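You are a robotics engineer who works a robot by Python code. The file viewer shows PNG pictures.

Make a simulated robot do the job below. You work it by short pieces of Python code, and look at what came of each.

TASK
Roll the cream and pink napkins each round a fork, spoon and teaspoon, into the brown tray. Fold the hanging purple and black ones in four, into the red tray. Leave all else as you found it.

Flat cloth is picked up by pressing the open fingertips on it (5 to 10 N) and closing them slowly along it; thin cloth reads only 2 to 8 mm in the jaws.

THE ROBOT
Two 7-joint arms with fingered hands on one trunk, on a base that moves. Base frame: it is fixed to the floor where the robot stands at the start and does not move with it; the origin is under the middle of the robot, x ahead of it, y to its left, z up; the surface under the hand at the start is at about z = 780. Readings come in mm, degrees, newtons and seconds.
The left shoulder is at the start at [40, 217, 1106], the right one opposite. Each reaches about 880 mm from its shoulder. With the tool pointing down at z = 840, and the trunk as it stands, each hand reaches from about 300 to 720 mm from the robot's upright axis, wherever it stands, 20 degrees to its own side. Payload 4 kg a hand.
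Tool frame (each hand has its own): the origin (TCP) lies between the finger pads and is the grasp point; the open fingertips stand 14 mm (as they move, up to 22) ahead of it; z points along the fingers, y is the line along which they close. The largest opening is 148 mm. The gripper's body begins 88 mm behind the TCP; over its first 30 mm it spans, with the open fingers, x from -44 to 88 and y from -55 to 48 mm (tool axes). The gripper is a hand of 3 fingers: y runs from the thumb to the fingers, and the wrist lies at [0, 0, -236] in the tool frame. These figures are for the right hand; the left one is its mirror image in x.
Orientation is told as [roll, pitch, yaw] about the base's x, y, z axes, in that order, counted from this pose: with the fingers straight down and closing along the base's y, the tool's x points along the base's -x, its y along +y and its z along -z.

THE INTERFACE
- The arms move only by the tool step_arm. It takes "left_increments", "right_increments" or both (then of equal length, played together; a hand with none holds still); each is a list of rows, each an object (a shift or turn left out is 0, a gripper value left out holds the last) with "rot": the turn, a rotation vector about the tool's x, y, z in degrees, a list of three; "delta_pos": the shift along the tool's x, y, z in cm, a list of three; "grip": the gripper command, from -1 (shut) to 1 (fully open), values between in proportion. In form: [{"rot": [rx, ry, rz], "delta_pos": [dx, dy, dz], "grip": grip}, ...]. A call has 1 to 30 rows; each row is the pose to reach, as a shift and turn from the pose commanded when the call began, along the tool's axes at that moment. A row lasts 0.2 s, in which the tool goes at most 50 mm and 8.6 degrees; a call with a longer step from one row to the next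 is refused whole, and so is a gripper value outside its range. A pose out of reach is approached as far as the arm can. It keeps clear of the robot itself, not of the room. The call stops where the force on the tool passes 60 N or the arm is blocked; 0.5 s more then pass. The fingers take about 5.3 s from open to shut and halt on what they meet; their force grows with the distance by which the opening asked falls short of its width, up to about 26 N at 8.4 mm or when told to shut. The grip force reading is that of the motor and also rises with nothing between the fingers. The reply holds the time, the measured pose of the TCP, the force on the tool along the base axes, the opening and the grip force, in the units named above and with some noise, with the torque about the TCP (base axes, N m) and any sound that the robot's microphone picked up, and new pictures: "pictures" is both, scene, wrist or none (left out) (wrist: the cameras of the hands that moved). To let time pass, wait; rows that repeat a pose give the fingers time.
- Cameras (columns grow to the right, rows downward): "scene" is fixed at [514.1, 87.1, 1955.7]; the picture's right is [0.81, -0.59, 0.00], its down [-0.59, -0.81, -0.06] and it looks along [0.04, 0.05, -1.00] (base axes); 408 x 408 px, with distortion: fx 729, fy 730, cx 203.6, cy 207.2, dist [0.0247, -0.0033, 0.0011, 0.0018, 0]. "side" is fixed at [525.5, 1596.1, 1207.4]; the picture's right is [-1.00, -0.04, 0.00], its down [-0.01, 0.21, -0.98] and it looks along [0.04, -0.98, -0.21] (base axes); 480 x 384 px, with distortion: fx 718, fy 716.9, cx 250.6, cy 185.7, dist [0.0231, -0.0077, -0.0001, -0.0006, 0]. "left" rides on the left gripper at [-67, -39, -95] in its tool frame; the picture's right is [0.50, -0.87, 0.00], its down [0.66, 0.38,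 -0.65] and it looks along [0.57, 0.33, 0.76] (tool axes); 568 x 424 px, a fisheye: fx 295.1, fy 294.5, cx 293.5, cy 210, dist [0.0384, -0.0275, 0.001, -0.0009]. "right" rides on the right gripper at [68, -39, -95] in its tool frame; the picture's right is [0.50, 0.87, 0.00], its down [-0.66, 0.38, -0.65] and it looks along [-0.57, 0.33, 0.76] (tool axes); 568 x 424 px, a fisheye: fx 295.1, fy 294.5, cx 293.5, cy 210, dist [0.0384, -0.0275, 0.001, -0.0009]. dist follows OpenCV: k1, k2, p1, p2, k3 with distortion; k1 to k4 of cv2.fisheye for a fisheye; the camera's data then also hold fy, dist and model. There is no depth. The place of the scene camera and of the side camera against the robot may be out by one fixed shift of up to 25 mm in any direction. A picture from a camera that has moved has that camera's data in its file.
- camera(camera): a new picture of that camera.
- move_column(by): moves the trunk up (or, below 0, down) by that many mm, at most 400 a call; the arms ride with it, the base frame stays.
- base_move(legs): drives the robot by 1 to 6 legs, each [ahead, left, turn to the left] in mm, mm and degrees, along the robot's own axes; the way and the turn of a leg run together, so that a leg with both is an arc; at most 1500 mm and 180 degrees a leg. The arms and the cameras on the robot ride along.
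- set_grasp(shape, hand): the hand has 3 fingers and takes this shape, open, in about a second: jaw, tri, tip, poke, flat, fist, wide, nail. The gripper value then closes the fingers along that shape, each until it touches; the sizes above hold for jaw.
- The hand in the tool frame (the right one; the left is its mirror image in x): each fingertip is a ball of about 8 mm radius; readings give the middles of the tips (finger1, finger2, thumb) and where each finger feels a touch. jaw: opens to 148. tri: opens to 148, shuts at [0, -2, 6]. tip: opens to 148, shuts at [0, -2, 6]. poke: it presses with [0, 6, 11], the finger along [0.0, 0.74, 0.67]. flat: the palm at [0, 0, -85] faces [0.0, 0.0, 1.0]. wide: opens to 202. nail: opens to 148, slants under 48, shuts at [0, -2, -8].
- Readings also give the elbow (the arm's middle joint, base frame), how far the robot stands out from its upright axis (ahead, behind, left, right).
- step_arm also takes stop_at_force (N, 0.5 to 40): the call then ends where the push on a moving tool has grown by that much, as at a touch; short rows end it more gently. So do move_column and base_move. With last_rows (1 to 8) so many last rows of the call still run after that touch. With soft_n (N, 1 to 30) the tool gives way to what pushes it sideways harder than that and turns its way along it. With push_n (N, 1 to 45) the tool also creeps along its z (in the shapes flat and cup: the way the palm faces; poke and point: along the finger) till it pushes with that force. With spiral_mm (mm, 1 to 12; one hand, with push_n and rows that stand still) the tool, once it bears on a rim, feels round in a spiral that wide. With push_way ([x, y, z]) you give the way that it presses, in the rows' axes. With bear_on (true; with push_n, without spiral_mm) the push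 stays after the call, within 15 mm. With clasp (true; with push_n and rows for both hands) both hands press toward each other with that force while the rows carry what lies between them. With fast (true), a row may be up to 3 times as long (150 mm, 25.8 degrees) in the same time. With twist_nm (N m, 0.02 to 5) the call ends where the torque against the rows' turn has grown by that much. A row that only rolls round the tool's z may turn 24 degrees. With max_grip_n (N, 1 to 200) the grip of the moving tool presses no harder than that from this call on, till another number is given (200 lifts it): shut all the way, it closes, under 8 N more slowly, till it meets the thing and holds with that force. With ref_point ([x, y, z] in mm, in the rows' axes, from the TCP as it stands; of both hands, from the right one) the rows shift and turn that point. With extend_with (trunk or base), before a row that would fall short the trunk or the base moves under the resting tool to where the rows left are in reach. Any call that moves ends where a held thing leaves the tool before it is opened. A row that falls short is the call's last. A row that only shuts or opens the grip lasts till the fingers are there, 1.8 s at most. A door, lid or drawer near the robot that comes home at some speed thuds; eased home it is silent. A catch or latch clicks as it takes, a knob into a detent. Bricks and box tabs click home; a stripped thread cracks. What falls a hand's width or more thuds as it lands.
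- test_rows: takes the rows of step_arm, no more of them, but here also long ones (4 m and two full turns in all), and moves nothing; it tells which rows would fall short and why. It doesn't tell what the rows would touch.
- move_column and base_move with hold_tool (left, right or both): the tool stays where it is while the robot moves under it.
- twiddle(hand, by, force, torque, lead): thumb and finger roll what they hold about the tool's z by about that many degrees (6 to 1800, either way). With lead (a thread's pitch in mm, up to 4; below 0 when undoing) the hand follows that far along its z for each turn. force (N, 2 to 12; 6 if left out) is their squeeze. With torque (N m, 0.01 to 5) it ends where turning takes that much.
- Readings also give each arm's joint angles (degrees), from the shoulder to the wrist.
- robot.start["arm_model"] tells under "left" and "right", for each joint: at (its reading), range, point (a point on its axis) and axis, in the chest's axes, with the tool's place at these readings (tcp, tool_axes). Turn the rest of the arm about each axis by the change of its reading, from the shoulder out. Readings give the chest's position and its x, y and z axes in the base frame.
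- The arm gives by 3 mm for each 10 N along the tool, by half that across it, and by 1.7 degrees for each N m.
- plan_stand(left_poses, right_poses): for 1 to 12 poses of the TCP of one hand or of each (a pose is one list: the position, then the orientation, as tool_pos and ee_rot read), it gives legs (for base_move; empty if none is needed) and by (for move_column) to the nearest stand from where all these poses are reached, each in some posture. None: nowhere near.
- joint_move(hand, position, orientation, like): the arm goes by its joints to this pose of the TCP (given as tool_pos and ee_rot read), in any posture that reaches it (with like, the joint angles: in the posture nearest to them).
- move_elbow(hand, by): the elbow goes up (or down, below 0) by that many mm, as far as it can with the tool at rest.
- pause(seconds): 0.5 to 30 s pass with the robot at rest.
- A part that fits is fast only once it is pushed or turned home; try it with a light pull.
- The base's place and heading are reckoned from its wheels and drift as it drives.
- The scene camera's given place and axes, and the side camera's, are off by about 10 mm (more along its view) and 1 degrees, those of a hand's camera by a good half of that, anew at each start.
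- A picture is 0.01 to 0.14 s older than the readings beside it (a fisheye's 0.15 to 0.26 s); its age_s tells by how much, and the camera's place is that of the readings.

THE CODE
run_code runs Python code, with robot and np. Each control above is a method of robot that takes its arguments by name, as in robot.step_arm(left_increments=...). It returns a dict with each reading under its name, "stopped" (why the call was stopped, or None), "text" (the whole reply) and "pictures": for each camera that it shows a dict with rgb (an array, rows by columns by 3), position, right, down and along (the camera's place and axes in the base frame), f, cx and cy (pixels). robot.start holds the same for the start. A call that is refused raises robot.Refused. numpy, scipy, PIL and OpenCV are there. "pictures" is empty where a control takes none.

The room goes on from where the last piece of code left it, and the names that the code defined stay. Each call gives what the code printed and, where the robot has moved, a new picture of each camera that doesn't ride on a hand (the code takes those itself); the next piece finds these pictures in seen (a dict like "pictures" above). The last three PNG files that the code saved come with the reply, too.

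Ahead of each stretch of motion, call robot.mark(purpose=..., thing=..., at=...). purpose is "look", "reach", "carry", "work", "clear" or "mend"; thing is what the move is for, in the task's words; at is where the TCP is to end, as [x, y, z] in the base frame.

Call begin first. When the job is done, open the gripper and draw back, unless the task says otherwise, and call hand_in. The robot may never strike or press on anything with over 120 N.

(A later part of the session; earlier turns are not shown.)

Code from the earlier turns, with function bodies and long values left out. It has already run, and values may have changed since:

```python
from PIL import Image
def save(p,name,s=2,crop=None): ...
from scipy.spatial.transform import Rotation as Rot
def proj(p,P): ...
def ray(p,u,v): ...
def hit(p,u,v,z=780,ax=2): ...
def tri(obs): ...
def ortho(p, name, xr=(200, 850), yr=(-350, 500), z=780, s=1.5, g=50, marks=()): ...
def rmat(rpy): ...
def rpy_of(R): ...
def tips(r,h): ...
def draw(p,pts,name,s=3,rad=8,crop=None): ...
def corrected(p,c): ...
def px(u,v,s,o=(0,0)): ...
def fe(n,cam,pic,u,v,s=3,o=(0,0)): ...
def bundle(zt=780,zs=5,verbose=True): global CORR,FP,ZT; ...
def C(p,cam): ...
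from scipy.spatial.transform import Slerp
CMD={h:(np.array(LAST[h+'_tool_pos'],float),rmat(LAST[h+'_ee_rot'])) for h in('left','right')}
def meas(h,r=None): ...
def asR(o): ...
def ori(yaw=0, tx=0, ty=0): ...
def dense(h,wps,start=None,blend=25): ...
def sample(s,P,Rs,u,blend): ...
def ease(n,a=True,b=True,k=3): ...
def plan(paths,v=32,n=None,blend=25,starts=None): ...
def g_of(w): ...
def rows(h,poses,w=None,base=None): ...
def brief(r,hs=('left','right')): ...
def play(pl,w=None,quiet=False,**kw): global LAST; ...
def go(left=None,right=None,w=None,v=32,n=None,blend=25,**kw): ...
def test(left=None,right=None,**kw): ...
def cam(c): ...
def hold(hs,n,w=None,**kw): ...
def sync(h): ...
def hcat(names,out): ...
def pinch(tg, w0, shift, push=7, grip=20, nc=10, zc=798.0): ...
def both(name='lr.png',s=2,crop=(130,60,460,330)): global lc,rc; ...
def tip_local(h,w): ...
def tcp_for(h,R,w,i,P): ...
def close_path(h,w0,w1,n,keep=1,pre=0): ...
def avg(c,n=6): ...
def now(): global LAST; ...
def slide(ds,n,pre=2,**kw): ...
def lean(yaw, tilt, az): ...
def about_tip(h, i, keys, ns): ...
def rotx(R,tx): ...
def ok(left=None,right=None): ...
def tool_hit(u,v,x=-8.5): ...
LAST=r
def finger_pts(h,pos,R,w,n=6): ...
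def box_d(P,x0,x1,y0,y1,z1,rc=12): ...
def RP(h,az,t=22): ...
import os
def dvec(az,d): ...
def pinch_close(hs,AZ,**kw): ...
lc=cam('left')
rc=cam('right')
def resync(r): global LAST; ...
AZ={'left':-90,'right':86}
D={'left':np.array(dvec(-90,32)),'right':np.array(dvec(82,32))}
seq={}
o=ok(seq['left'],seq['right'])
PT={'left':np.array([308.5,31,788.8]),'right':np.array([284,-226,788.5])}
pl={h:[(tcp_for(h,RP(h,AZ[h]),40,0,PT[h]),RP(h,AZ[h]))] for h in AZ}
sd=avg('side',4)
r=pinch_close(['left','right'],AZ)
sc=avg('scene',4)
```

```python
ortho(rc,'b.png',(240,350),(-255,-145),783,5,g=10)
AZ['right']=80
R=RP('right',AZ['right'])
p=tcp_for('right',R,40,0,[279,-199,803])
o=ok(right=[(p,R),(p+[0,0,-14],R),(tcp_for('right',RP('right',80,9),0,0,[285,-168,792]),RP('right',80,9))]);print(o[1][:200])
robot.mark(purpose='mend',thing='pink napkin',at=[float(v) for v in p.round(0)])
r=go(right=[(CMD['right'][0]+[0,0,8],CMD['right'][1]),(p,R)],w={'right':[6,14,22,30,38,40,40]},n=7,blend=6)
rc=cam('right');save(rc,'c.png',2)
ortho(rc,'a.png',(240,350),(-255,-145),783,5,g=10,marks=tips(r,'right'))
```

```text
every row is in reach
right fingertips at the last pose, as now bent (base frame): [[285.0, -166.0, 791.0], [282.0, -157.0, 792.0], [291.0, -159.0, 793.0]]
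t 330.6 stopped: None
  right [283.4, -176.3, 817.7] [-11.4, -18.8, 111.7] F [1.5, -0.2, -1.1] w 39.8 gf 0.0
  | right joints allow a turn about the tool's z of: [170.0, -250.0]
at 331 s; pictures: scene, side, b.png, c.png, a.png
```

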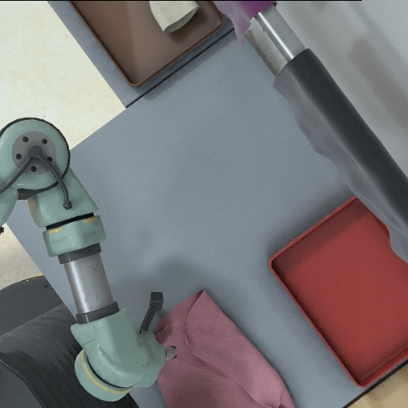

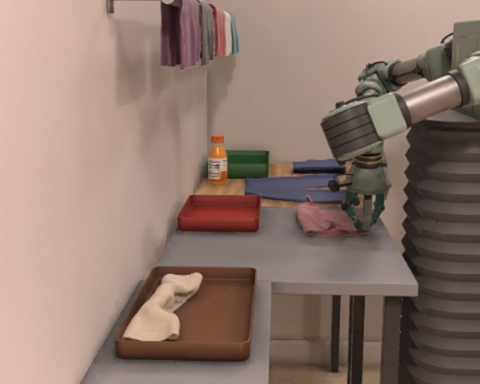

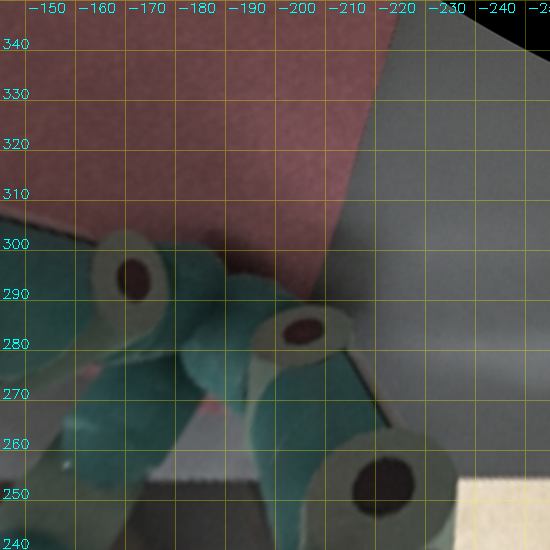

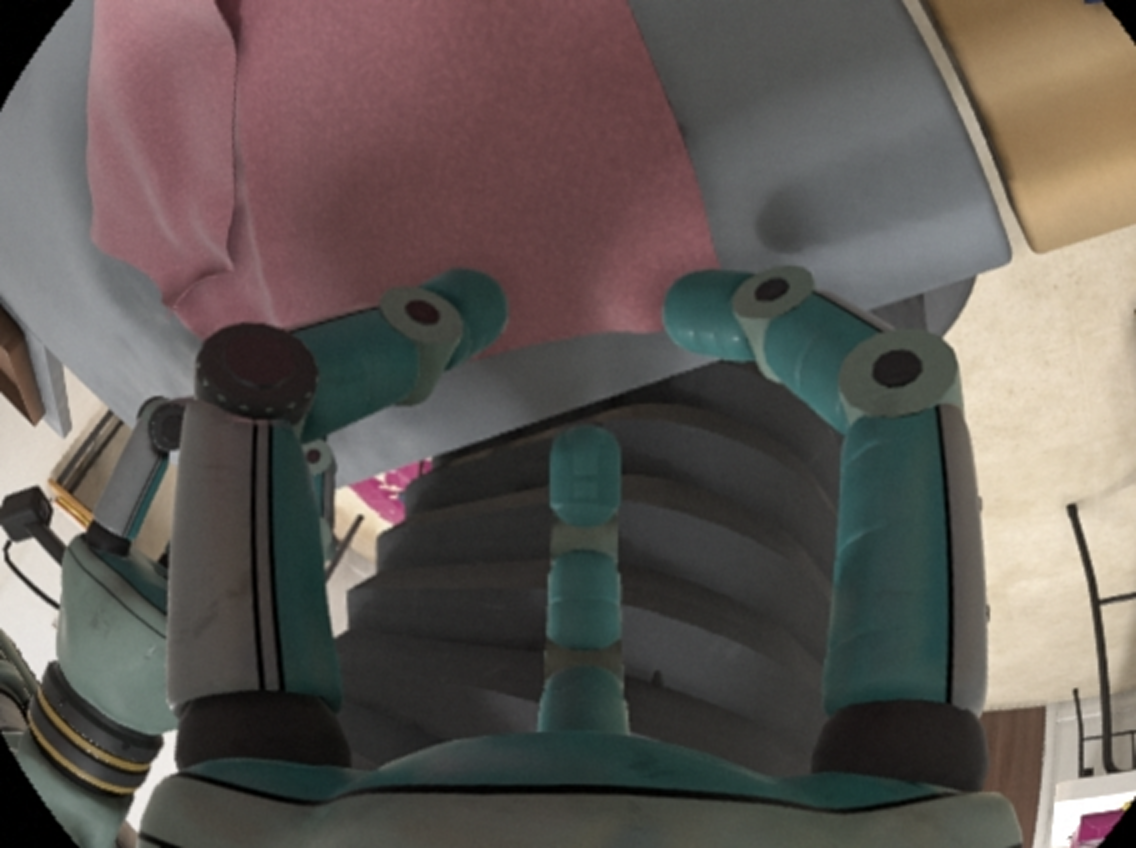

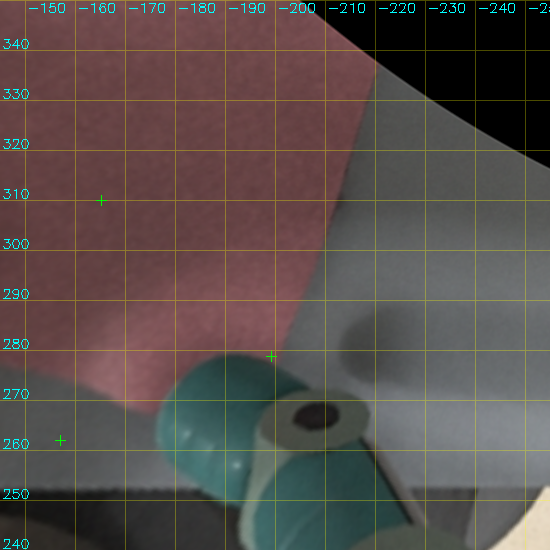

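```python
AZ['right']=76
R=RP('right',76);p=tcp_for('right',R,40,0,[272,-190,789])
print(ok(right=[(p,R),(p+dvec(72,36),R),(tcp_for('right',RP('right',76,9),0,0,[283,-156,792]),RP('right',76,9))])[1][:200])
robot.mark(purpose='mend',thing='pink napkin',at=[float(v) for v in (p+dvec(72,36)).round(0)])
r=go(right=[(p,R)],w={'right':40},n=3,quiet=True)
r=slide({'right':dvec(72,36)},11,pre=3,push_n=6,w={'right':40})
rc=cam('right');save(rc,'c.png',2)
print(tips(r,'right').round(1))
```

```text
every row is in reach
right fingertips at the last pose, as now bent (base frame): [[278.0, -175.0, 788.0], [265.0, -130.0, 794.0], [312.0, -141.0, 794.0]]
t 335.4 stopped: None
  right [289.0, -133.3, 805.5] [-11.3, -18.9, 107.8] F [1.0, -0.6, 0.8] w 39.8 gf 0.0
  | right joints allow a turn about the tool's z of: [150.0, -270.0]
[[ 283.8 -157.5  788.5]
 [ 269.  -112.5  805.2]
 [ 316.2 -123.9  805.6]]
at 335 s; pictures: scene, side, c.png
```

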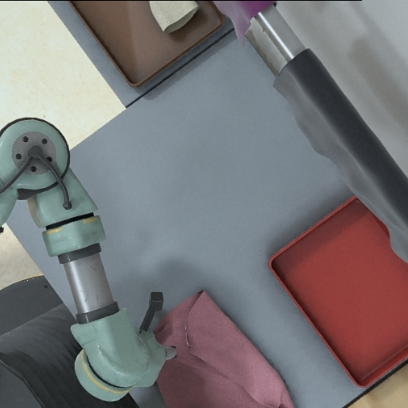

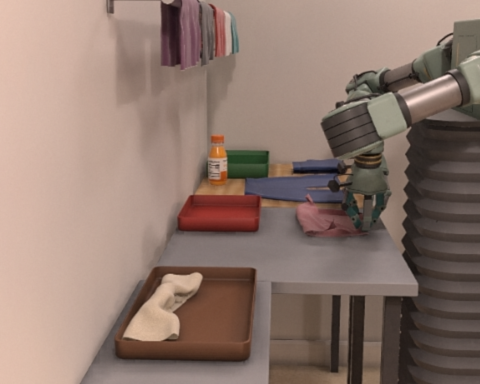

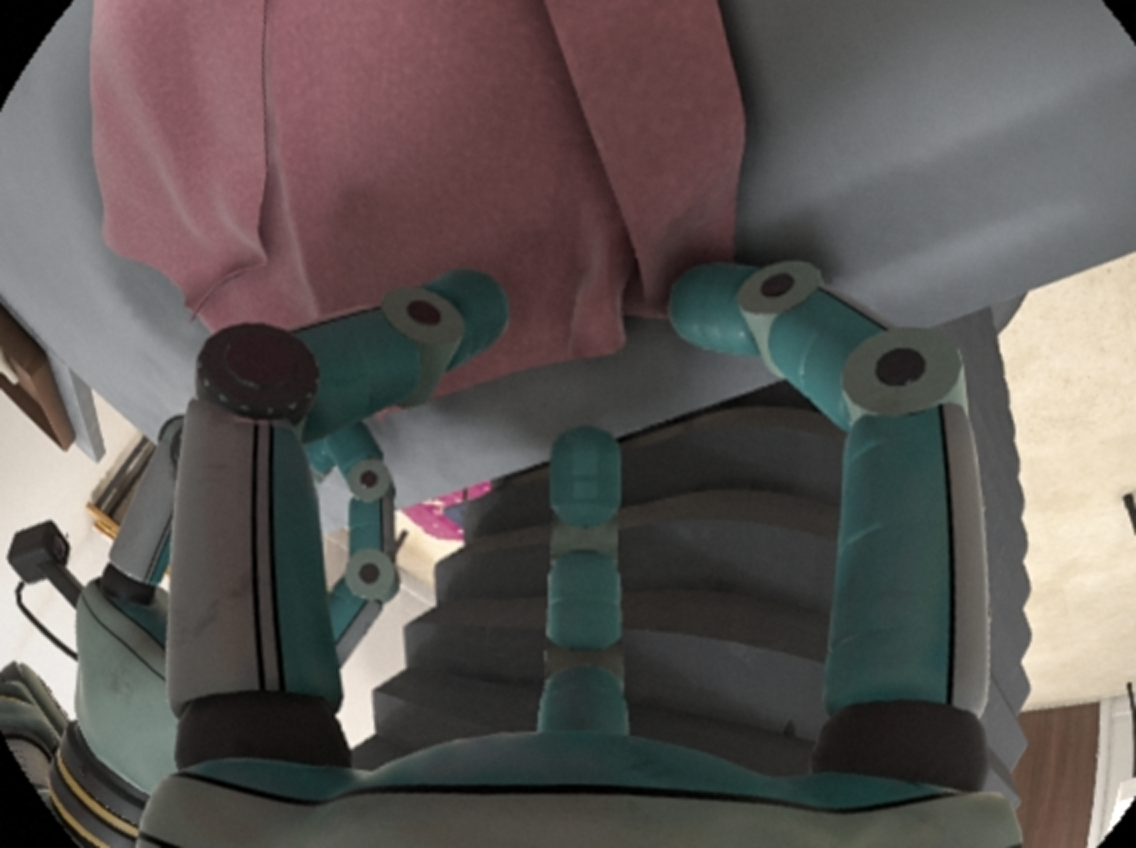

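```python
robot.mark(purpose='reach',thing='pink napkin',at=[286,-150,798])
r=pinch_close(['right'],AZ);brief(r)
both('lr.png',2,(100,20,480,340))
print(r['left_fingertips'],r['right_fingertips'])
sc=avg('scene',4);ortho(sc,'a.png',(250,570),(-270,60),790,3,g=20)
```

```text
t 338.2 stopped: None
  right [286.6, -149.8, 798.4] [-4.8, -7.9, 106.3] F [1.5, 4.2, 0.3] w 16.6 gf 25.8
  | right joints allow a turn about the tool's z of: [140.0, -270.0]
t 338.2 stopped: None
  left [309.9, -7.9, 798.6] [-4.7, 8.0, 59.7] F [0.2, -4.2, 1.0] w 15.1 gf 26.0
  right [286.6, -149.8, 798.4] [-4.8, -7.9, 106.3] F [1.5, 4.2, 0.3] w 16.6 gf 25.8
  | right joints allow a turn about the tool's z of: [140.0, -270.0]
[[-4.2, 4.4, 1.4], [5.2, 1.3, -0.1], [0.4, -11.5, 2.2]] [[4.8, 1.7, 0.5], [-4.9, 2.0, 1.3], [-0.6, -10.4, 1.9]]
at 338 s; pictures: scene, side, lr.png, a.png
```

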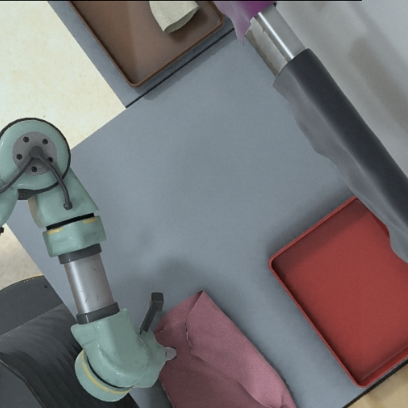

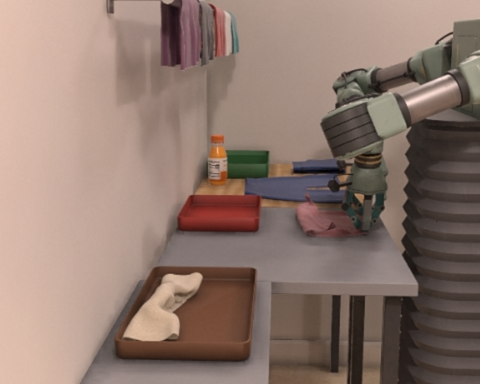

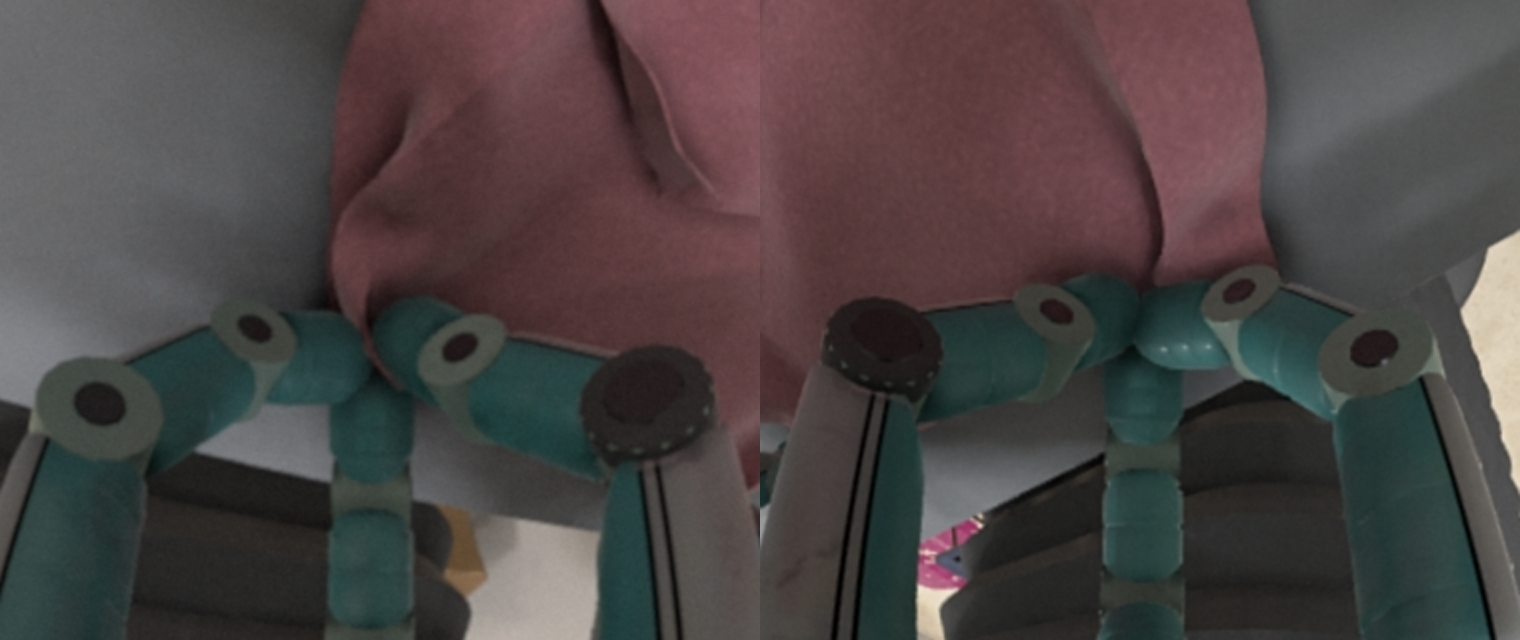

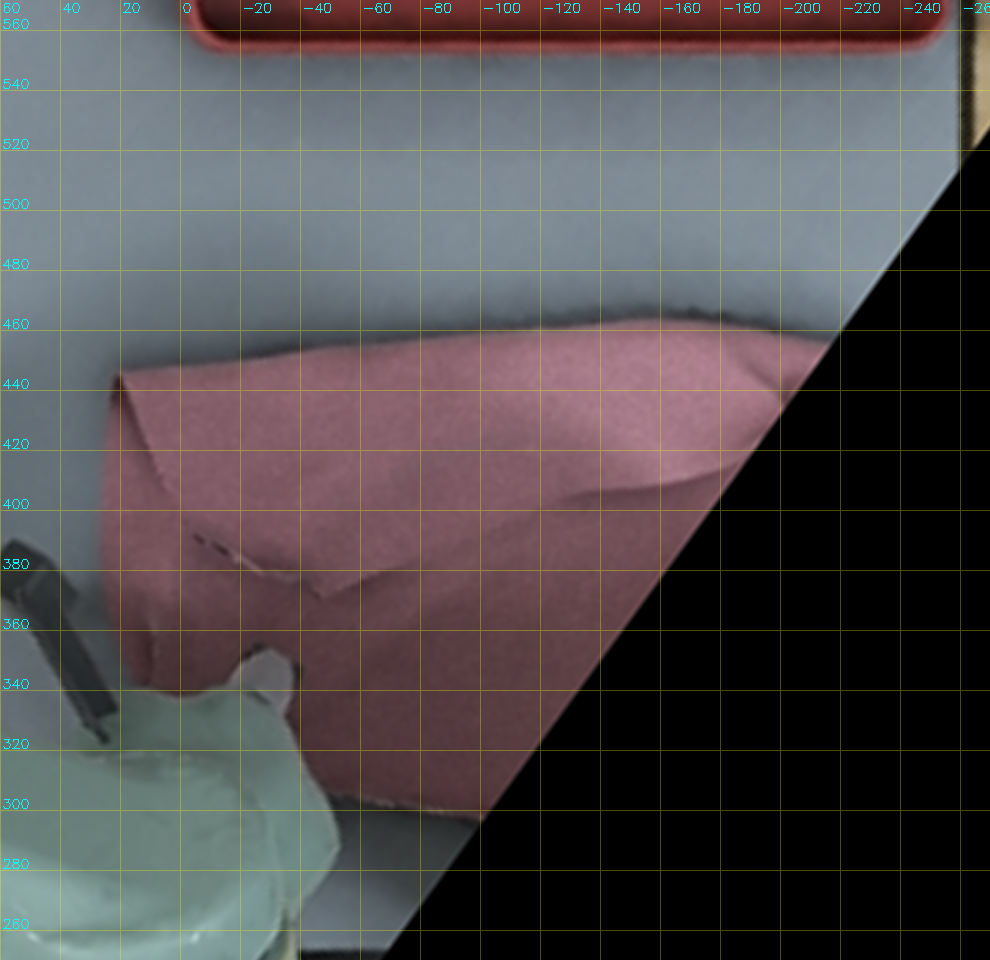

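```python
def rz(R,a): return Rot.from_rotvec([0,0,np.radians(a)]).as_matrix()@R
RL=CMD['left'][1];RR=CMD['right'][1]
L=[([322,-18,822],rz(RL,2)),([355,-36,856],rotx(rz(RL,7),-6)),([412,-42,874],rotx(rz(RL,9),-12))]
Rr=[([301,-155,826],rz(RR,2)),([340,-172,868],rotx(rz(RR,7),-6)),([408,-179,892],rotx(rz(RR,9),-12))]
o=ok(L,Rr);print(o[1][:200])
robot.mark(purpose='work',thing='pink napkin',at=[412,-42,874])
r=go(left=L,right=Rr,w={'left':0,'right':0},v=22,blend=20)
both('lr.png',2,(100,20,480,340))
sd=avg('side',4);save(sd,'b.png',8,(250,150,400,260))
```

```text
every row is in reach
left fingertips at the last pose, as now bent (base frame): [[410.0, -36.0, 872.0], [409.0, -46.0, 875.0], [421.0, -47.0, 870.0]]
right fingertips at the last pose, as now bent (
t 341.0 stopped: None
  left [411.4, -42.1, 873.8] [6.8, 12.3, 70.5] F [0.1, -0.1, 0.0] w 14.3 gf 25.7
  right [407.8, -179.0, 891.2] [6.4, -12.6, 113.4] F [0.0, 0.4, -0.2] w 14.6 gf 26.1
  | left joints allow a turn about the tool's z of: [210.0, -160.0]
  | right joints allow a turn about the tool's z of: [190.0, -180.0]
at 343 s; pictures: scene, side, lr.png, b.png
```

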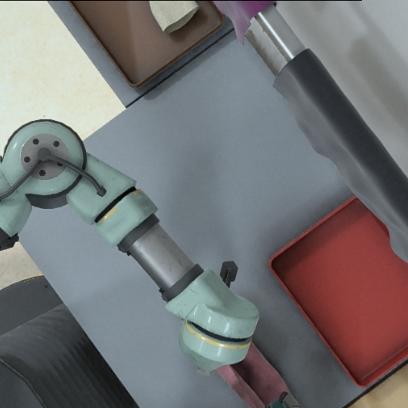

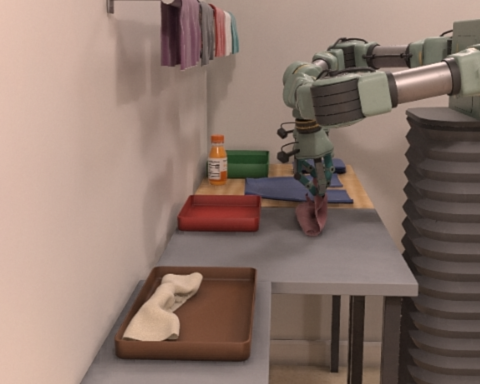

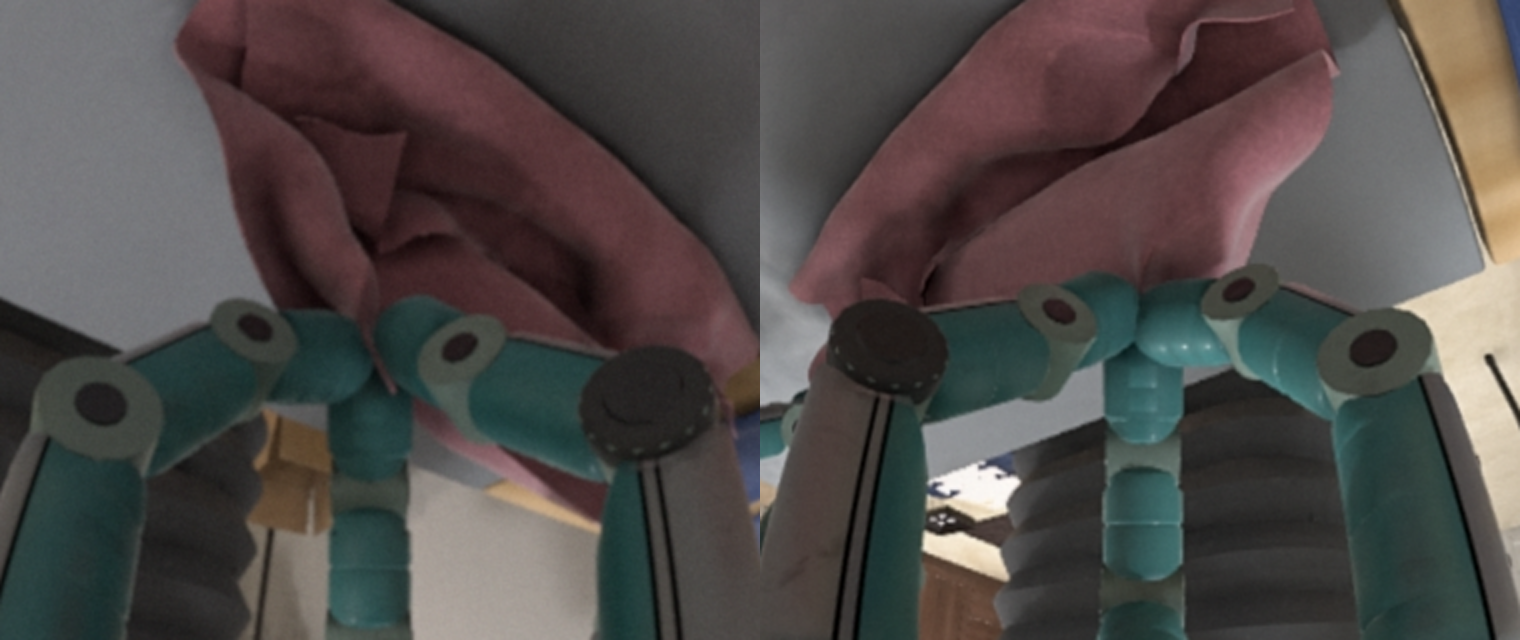

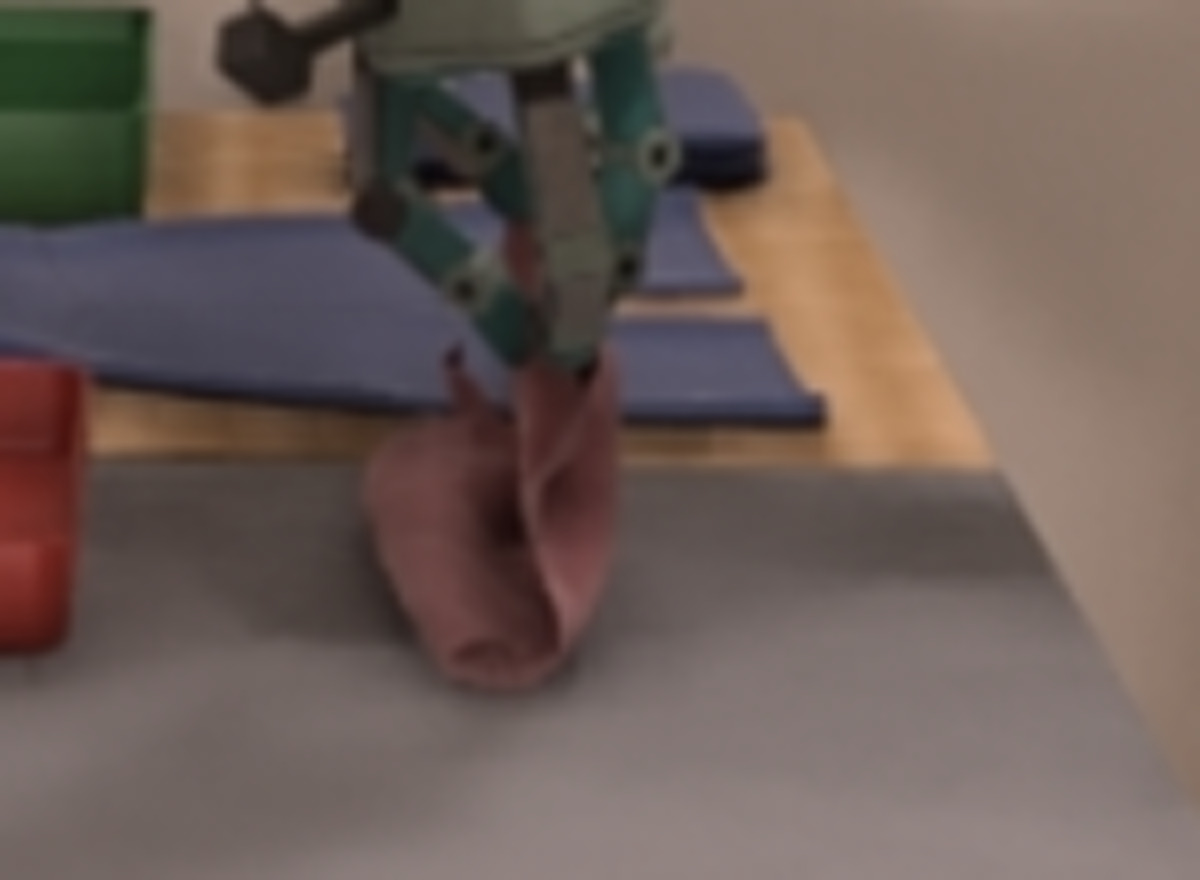

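```python
RL3=rotx(rz(RL,12),-20);RR3=rotx(rz(RR,14),-20)
L=[([458,-42,862],rotx(rz(RL,10),-16)),([488,-42,832],RL3),([498,-42,808],RL3)]
Rr=[([468,-179,880],rotx(rz(RR,11),-16)),([506,-179,842],RR3),([516,-179,812],RR3)]
for h,p in(('left',L),('right',Rr)):
    print([round(box_d(finger_pts(h,q[0],q[1],w_),551,738,-250,3,816).min()-9,1) for q in p for w_ in(15,30)])
o=ok(L,Rr);print(o[1][:200])
if o[0]:
    robot.mark(purpose='work',thing='pink napkin',at=[498,-42,808])
    r=go(left=L,right=Rr,w={'left':0,'right':0},v=22,blend=20)
    both('lr.png',2,(100,20,480,340))
    sd=avg('side',4);save(sd,'b.png',8,(230,150,380,260))
    sc=avg('scene',4);ortho(sc,'a.png',(330,570),(-270,60),795,3,g=20)
```

```text
[np.float64(74.7), np.float64(70.6), np.float64(29.5), np.float64(25.4), np.float64(4.2), np.float64(0.9)]
[np.float64(81.3), np.float64(75.5), np.float64(27.2), np.float64(21.9), np.float64(-1.3), np.float64(-5.8)]
every row is in reach
left fingertips at the last pose, as now bent (base frame): [[495.0, -37.0, 807.0], [495.0, -47.0, 808.0], [506.0, -46.0, 801.0]]
right fingertips at the last pose, as now bent (
t 345.3 stopped: None
  left [497.9, -42.3, 807.6] [14.9, 13.9, 75.2] F [0.4, -0.1, -0.1] w 13.8 gf 26.1
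  right [516.1, -179.0, 811.8] [13.2, -17.3, 116.4] F [-0.2, -0.1, 0.4] w 14.6 gf 26.4
  | left joints allow a turn about the tool's z of: [180.0, -180.0]
  | right joints allow a turn about the tool's z of: [200.0, -150.0]
at 345 s; pictures: scene, side, lr.png, b.png, a.png
```

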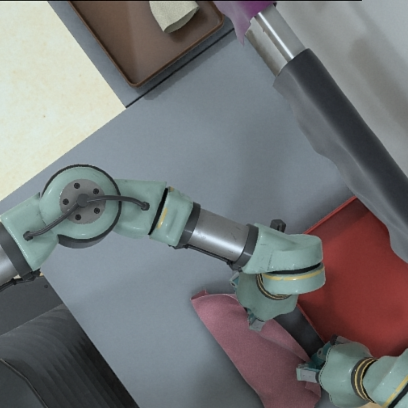

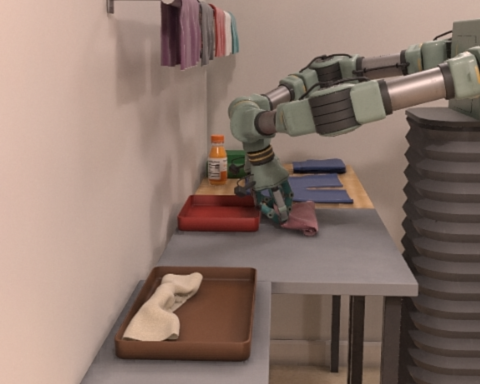

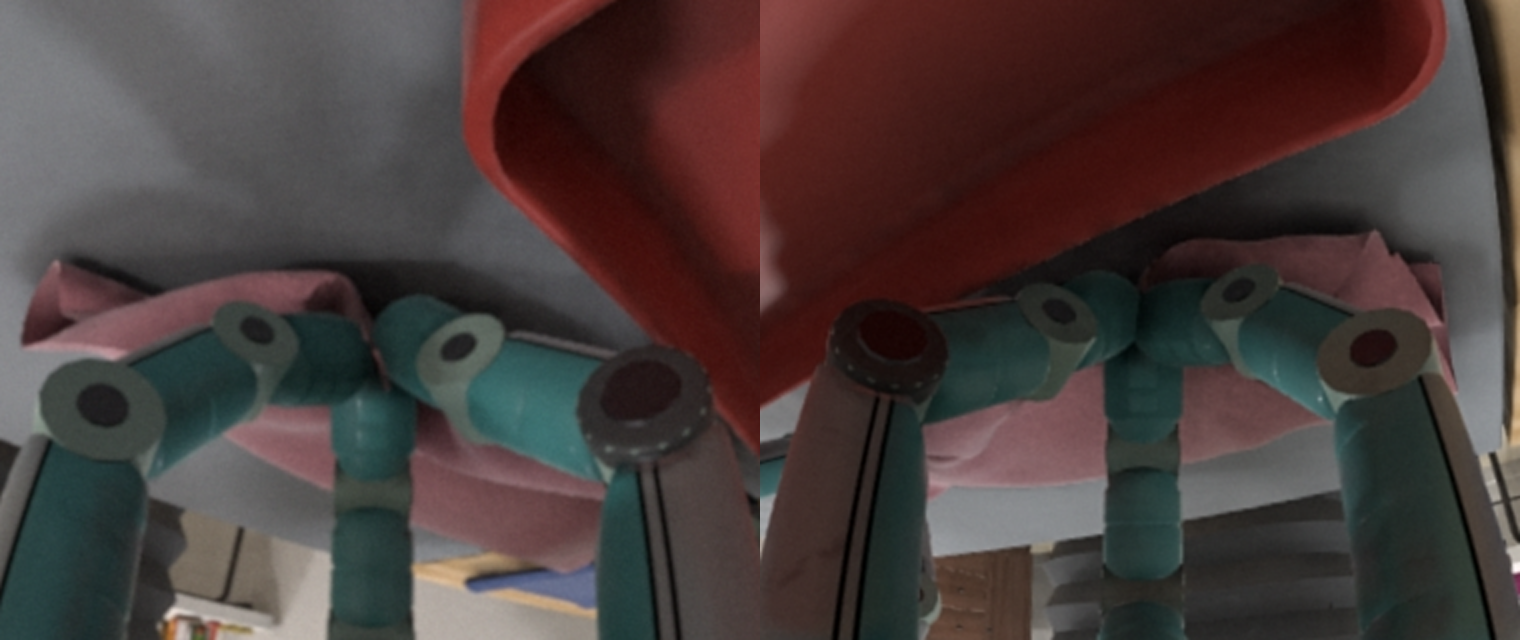

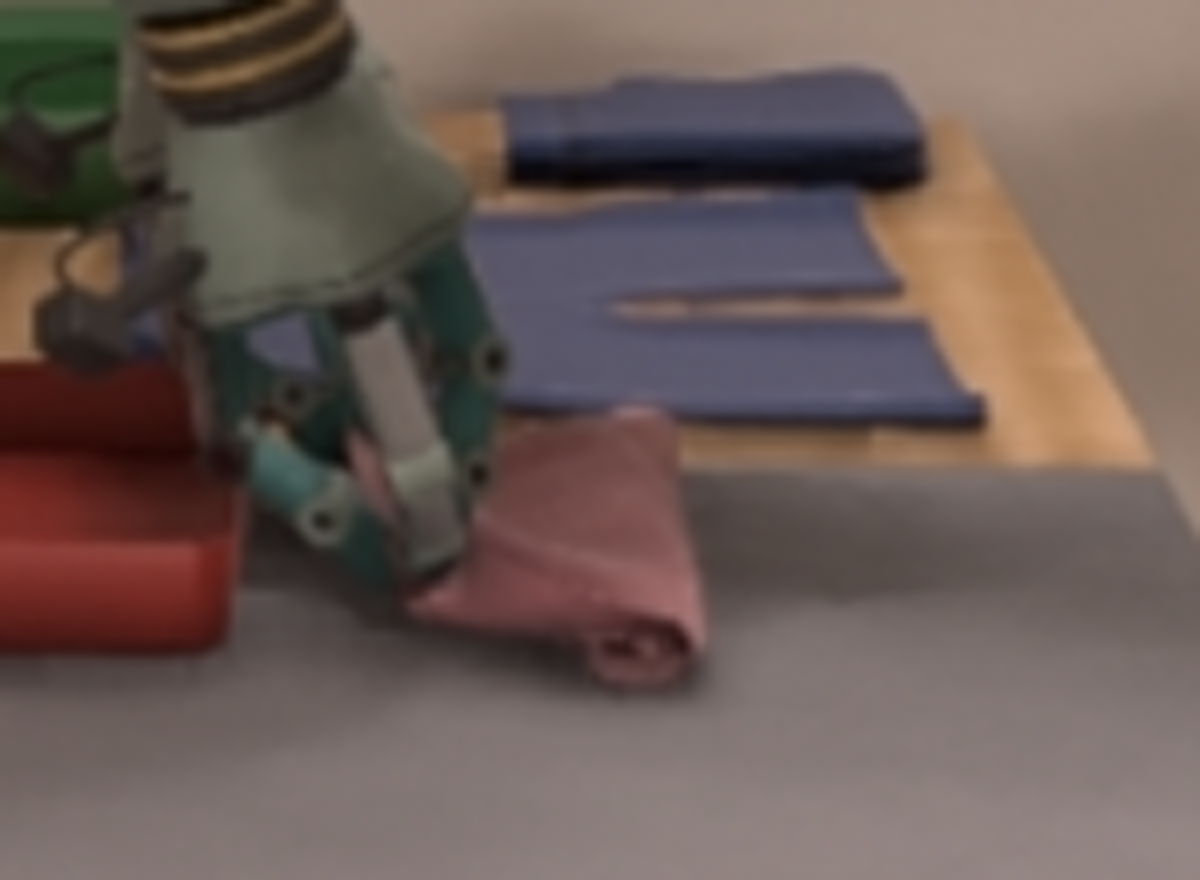

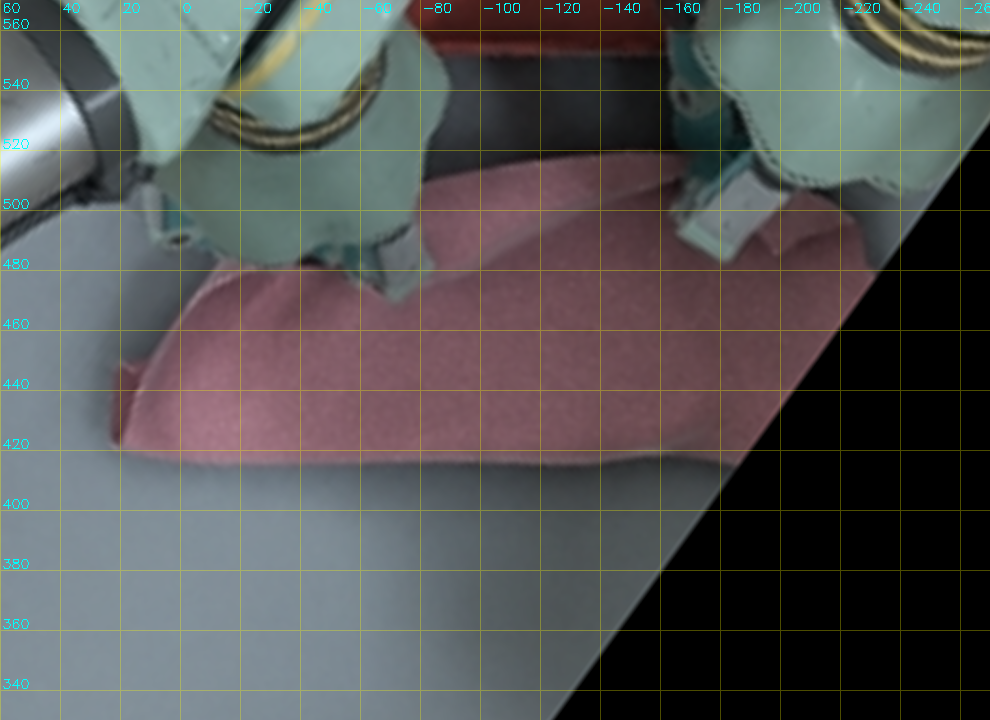

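```python
def sl(Ra,Rb,t): return Slerp([0,1],Rot.from_matrix([Ra,Rb]))(t).as_matrix()
RL4=rotx(rz(RL,12),-4);RR4=rotx(rz(RR,14),-2)
PL=[[498,-42,809],[499,-41,810],[500,-38,811],[501,-33,813],[502,-25,818],[502,-14,827],[500,-4,840]]
PR=[[515,-179,815],[514,-180,816],[513,-183,817],[513,-188,819],[513,-196,823],[512,-207,832],[510,-218,846]]
ts=[.3,.6,.8,1,1,1,1];W=[0,12,20,26,30,32,34]
pl={'left':[(np.array(p,float),sl(RL3,RL4,t)) for p,t in zip(PL,ts)],'right':[(np.array(p,float),sl(RR3,RR4,t)) for p,t in zip(PR,ts)]}
for h in pl: print([round(box_d(finger_pts(h,q[0],q[1],max(w_,15)),551,738,-250,3,816).min()-9,1) for q,w_ in zip(pl[h],W)])
robot.mark(purpose='clear',thing='pink napkin',at=[500,-4,840])
r=play(pl,{'left':W,'right':W})
both('lr.png',2,(100,20,480,340))
sd=avg('side',4);save(sd,'b.png',8,(230,150,380,260))
sc=avg('scene',4);ortho(sc,'a.png',(330,570),(-270,60),795,3,g=20)
```

```text
[np.float64(9.0), np.float64(12.5), np.float64(13.2), np.float64(13.8), np.float64(13.9), np.float64(17.2), np.float64(24.2)]
[np.float64(4.0), np.float64(7.6), np.float64(8.6), np.float64(8.5), np.float64(8.7), np.float64(12.7), np.float64(23.1)]
t 347.4 stopped: None
  left [500.1, -4.0, 839.5] [-0.6, 9.2, 72.0] F [0.3, -0.1, -0.2] w 34.8 gf 0.1
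  right [510.3, -217.7, 845.8] [-3.0, -8.7, 120.1] F [0.8, 0.0, -0.4] w 34.3 gf 0.2
  | left joints allow a turn about the tool's z of: [200.0, -170.0]
  | right joints allow a turn about the tool's z of: [210.0, -170.0]
at 347 s; pictures: scene, side, lr.png, b.png, a.png
```

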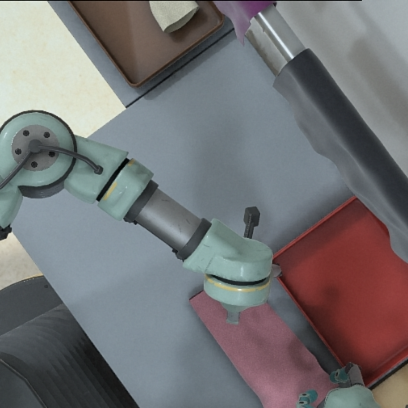

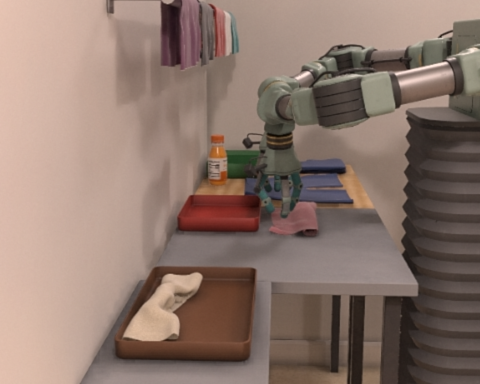

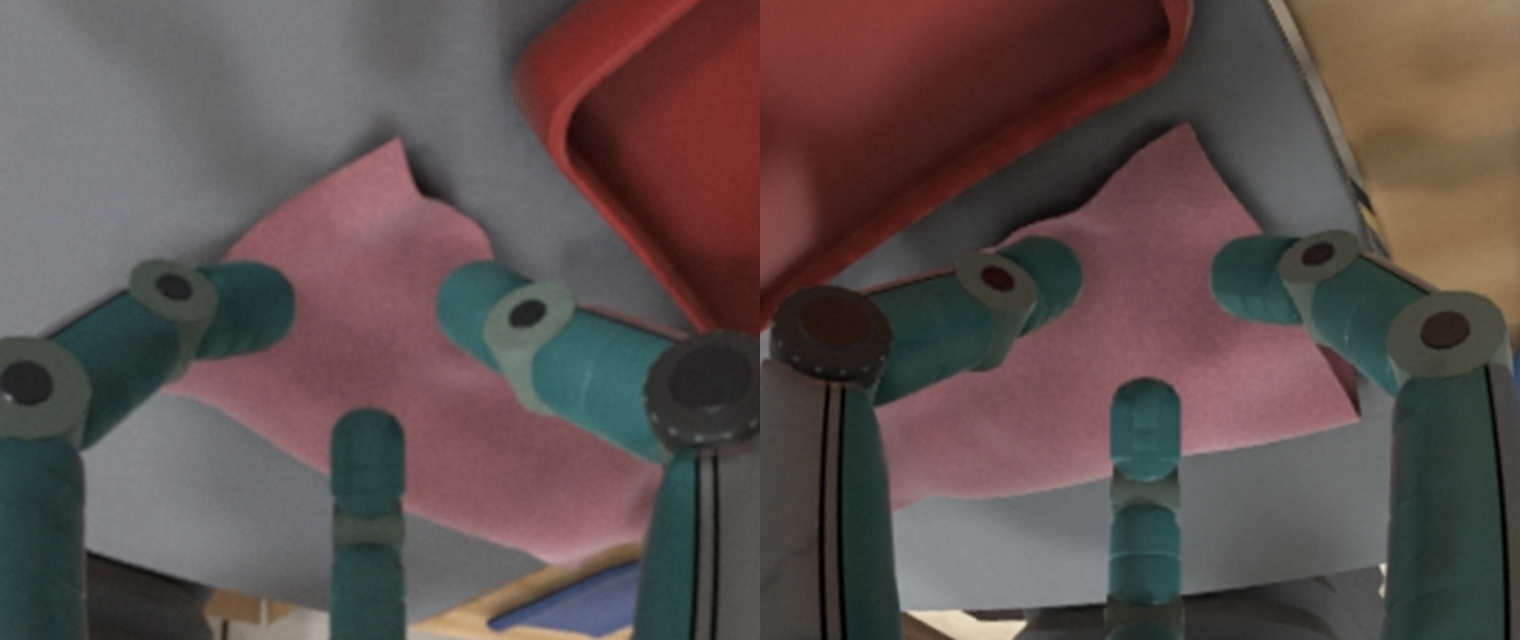

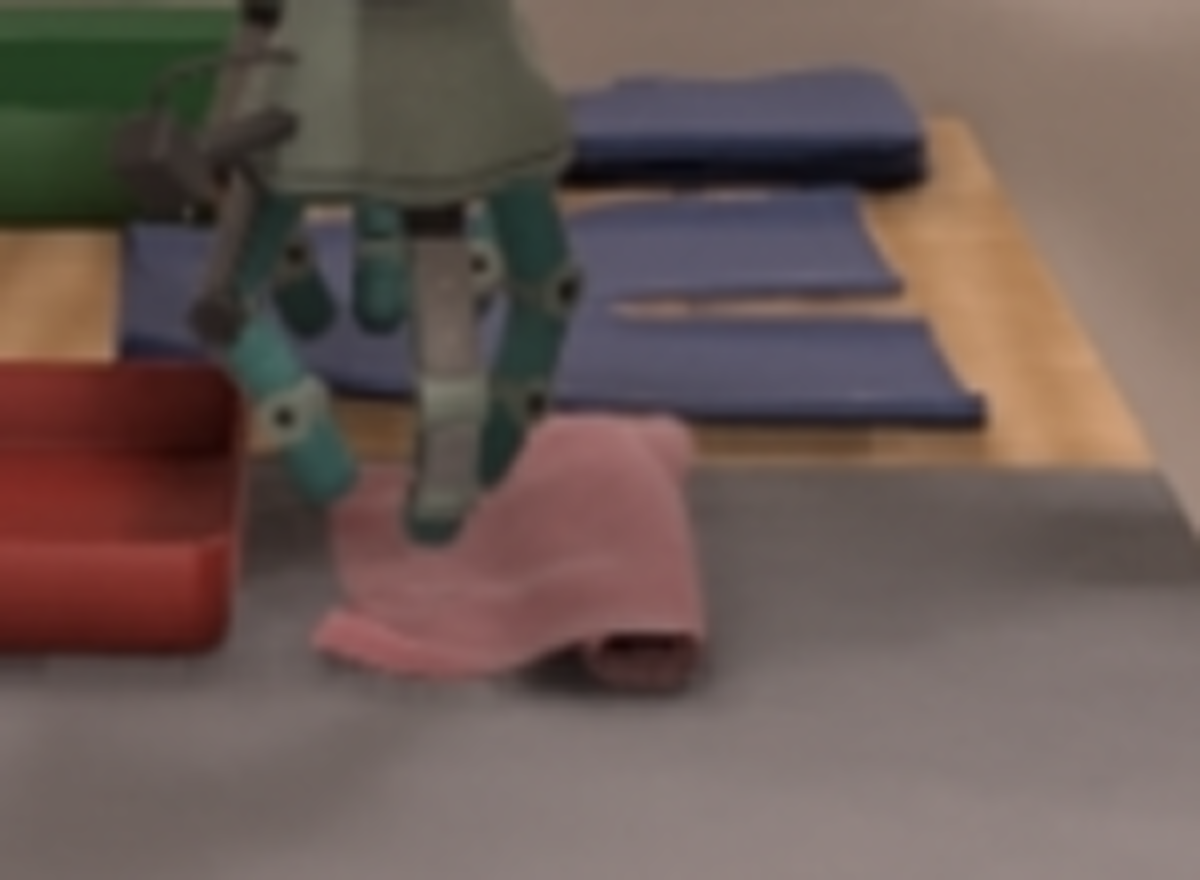

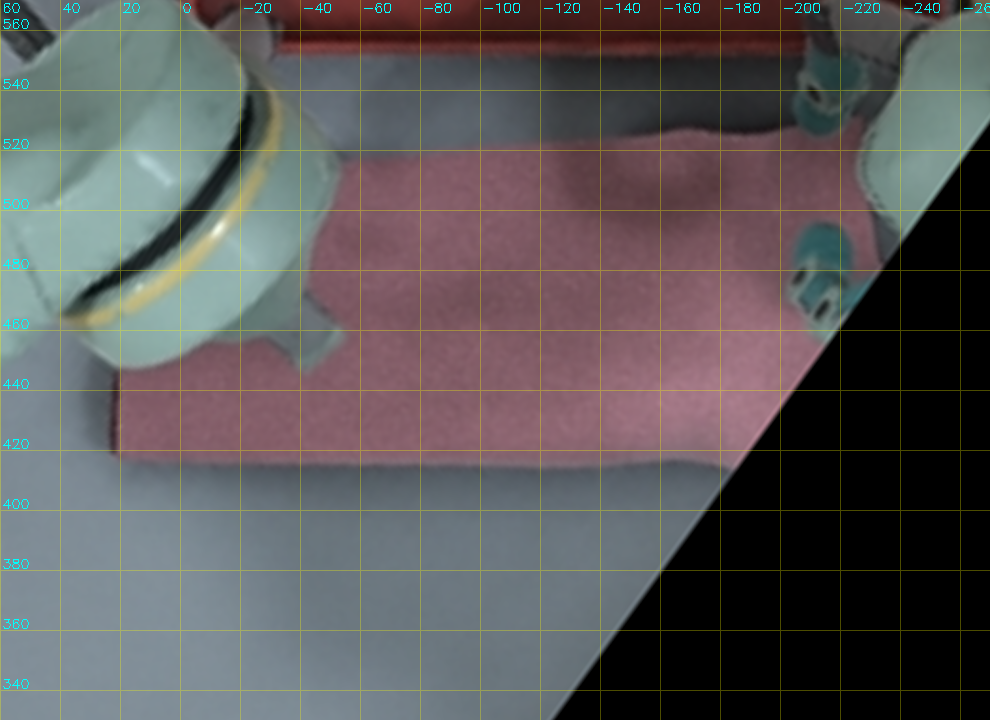

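```python
L=[([465,-70,848],ori(84)),([429,-110,832],ori(90))]
Rr=[([520,-270,890],ori(112,15,8)),([530,-345,950],ori(100,45,8))]
o=ok(L,Rr);print(o[1][:200])
robot.mark(purpose='reach',thing='pink napkin roll',at=[429,-110,832])
r=go(left=L,right=Rr,w={'left':78,'right':44},v=26,blend=25)
lc=cam('left');save(lc,'c.png',2)
ortho(lc,'a.png',(370,550),(-260,30),797,3.5,g=10,marks=tips(r,'left'))
```

```text
every row is in reach
left fingertips at the last pose, as now bent (base frame): [[416.0, -89.0, 826.0], [416.0, -131.0, 826.0], [454.0, -110.0, 826.0]]
right fingertips at the last pose, as now bent
t 350.3 stopped: None
  left [428.8, -110.1, 831.6] [-0.1, 0.1, 89.9] F [0.3, -0.1, 0.4] w 77.5 gf 0.1
  right [529.3, -345.3, 949.6] [-45.6, 0.1, 100.2] F [3.5, 1.3, -0.9] w 43.7 gf 0.2
  | left joints allow a turn about the tool's z of: [240.0, -130.0]
  | right joints allow a turn about the tool's z of: [140.0, -240.0]
at 350 s; pictures: scene, side, c.png, a.png
```

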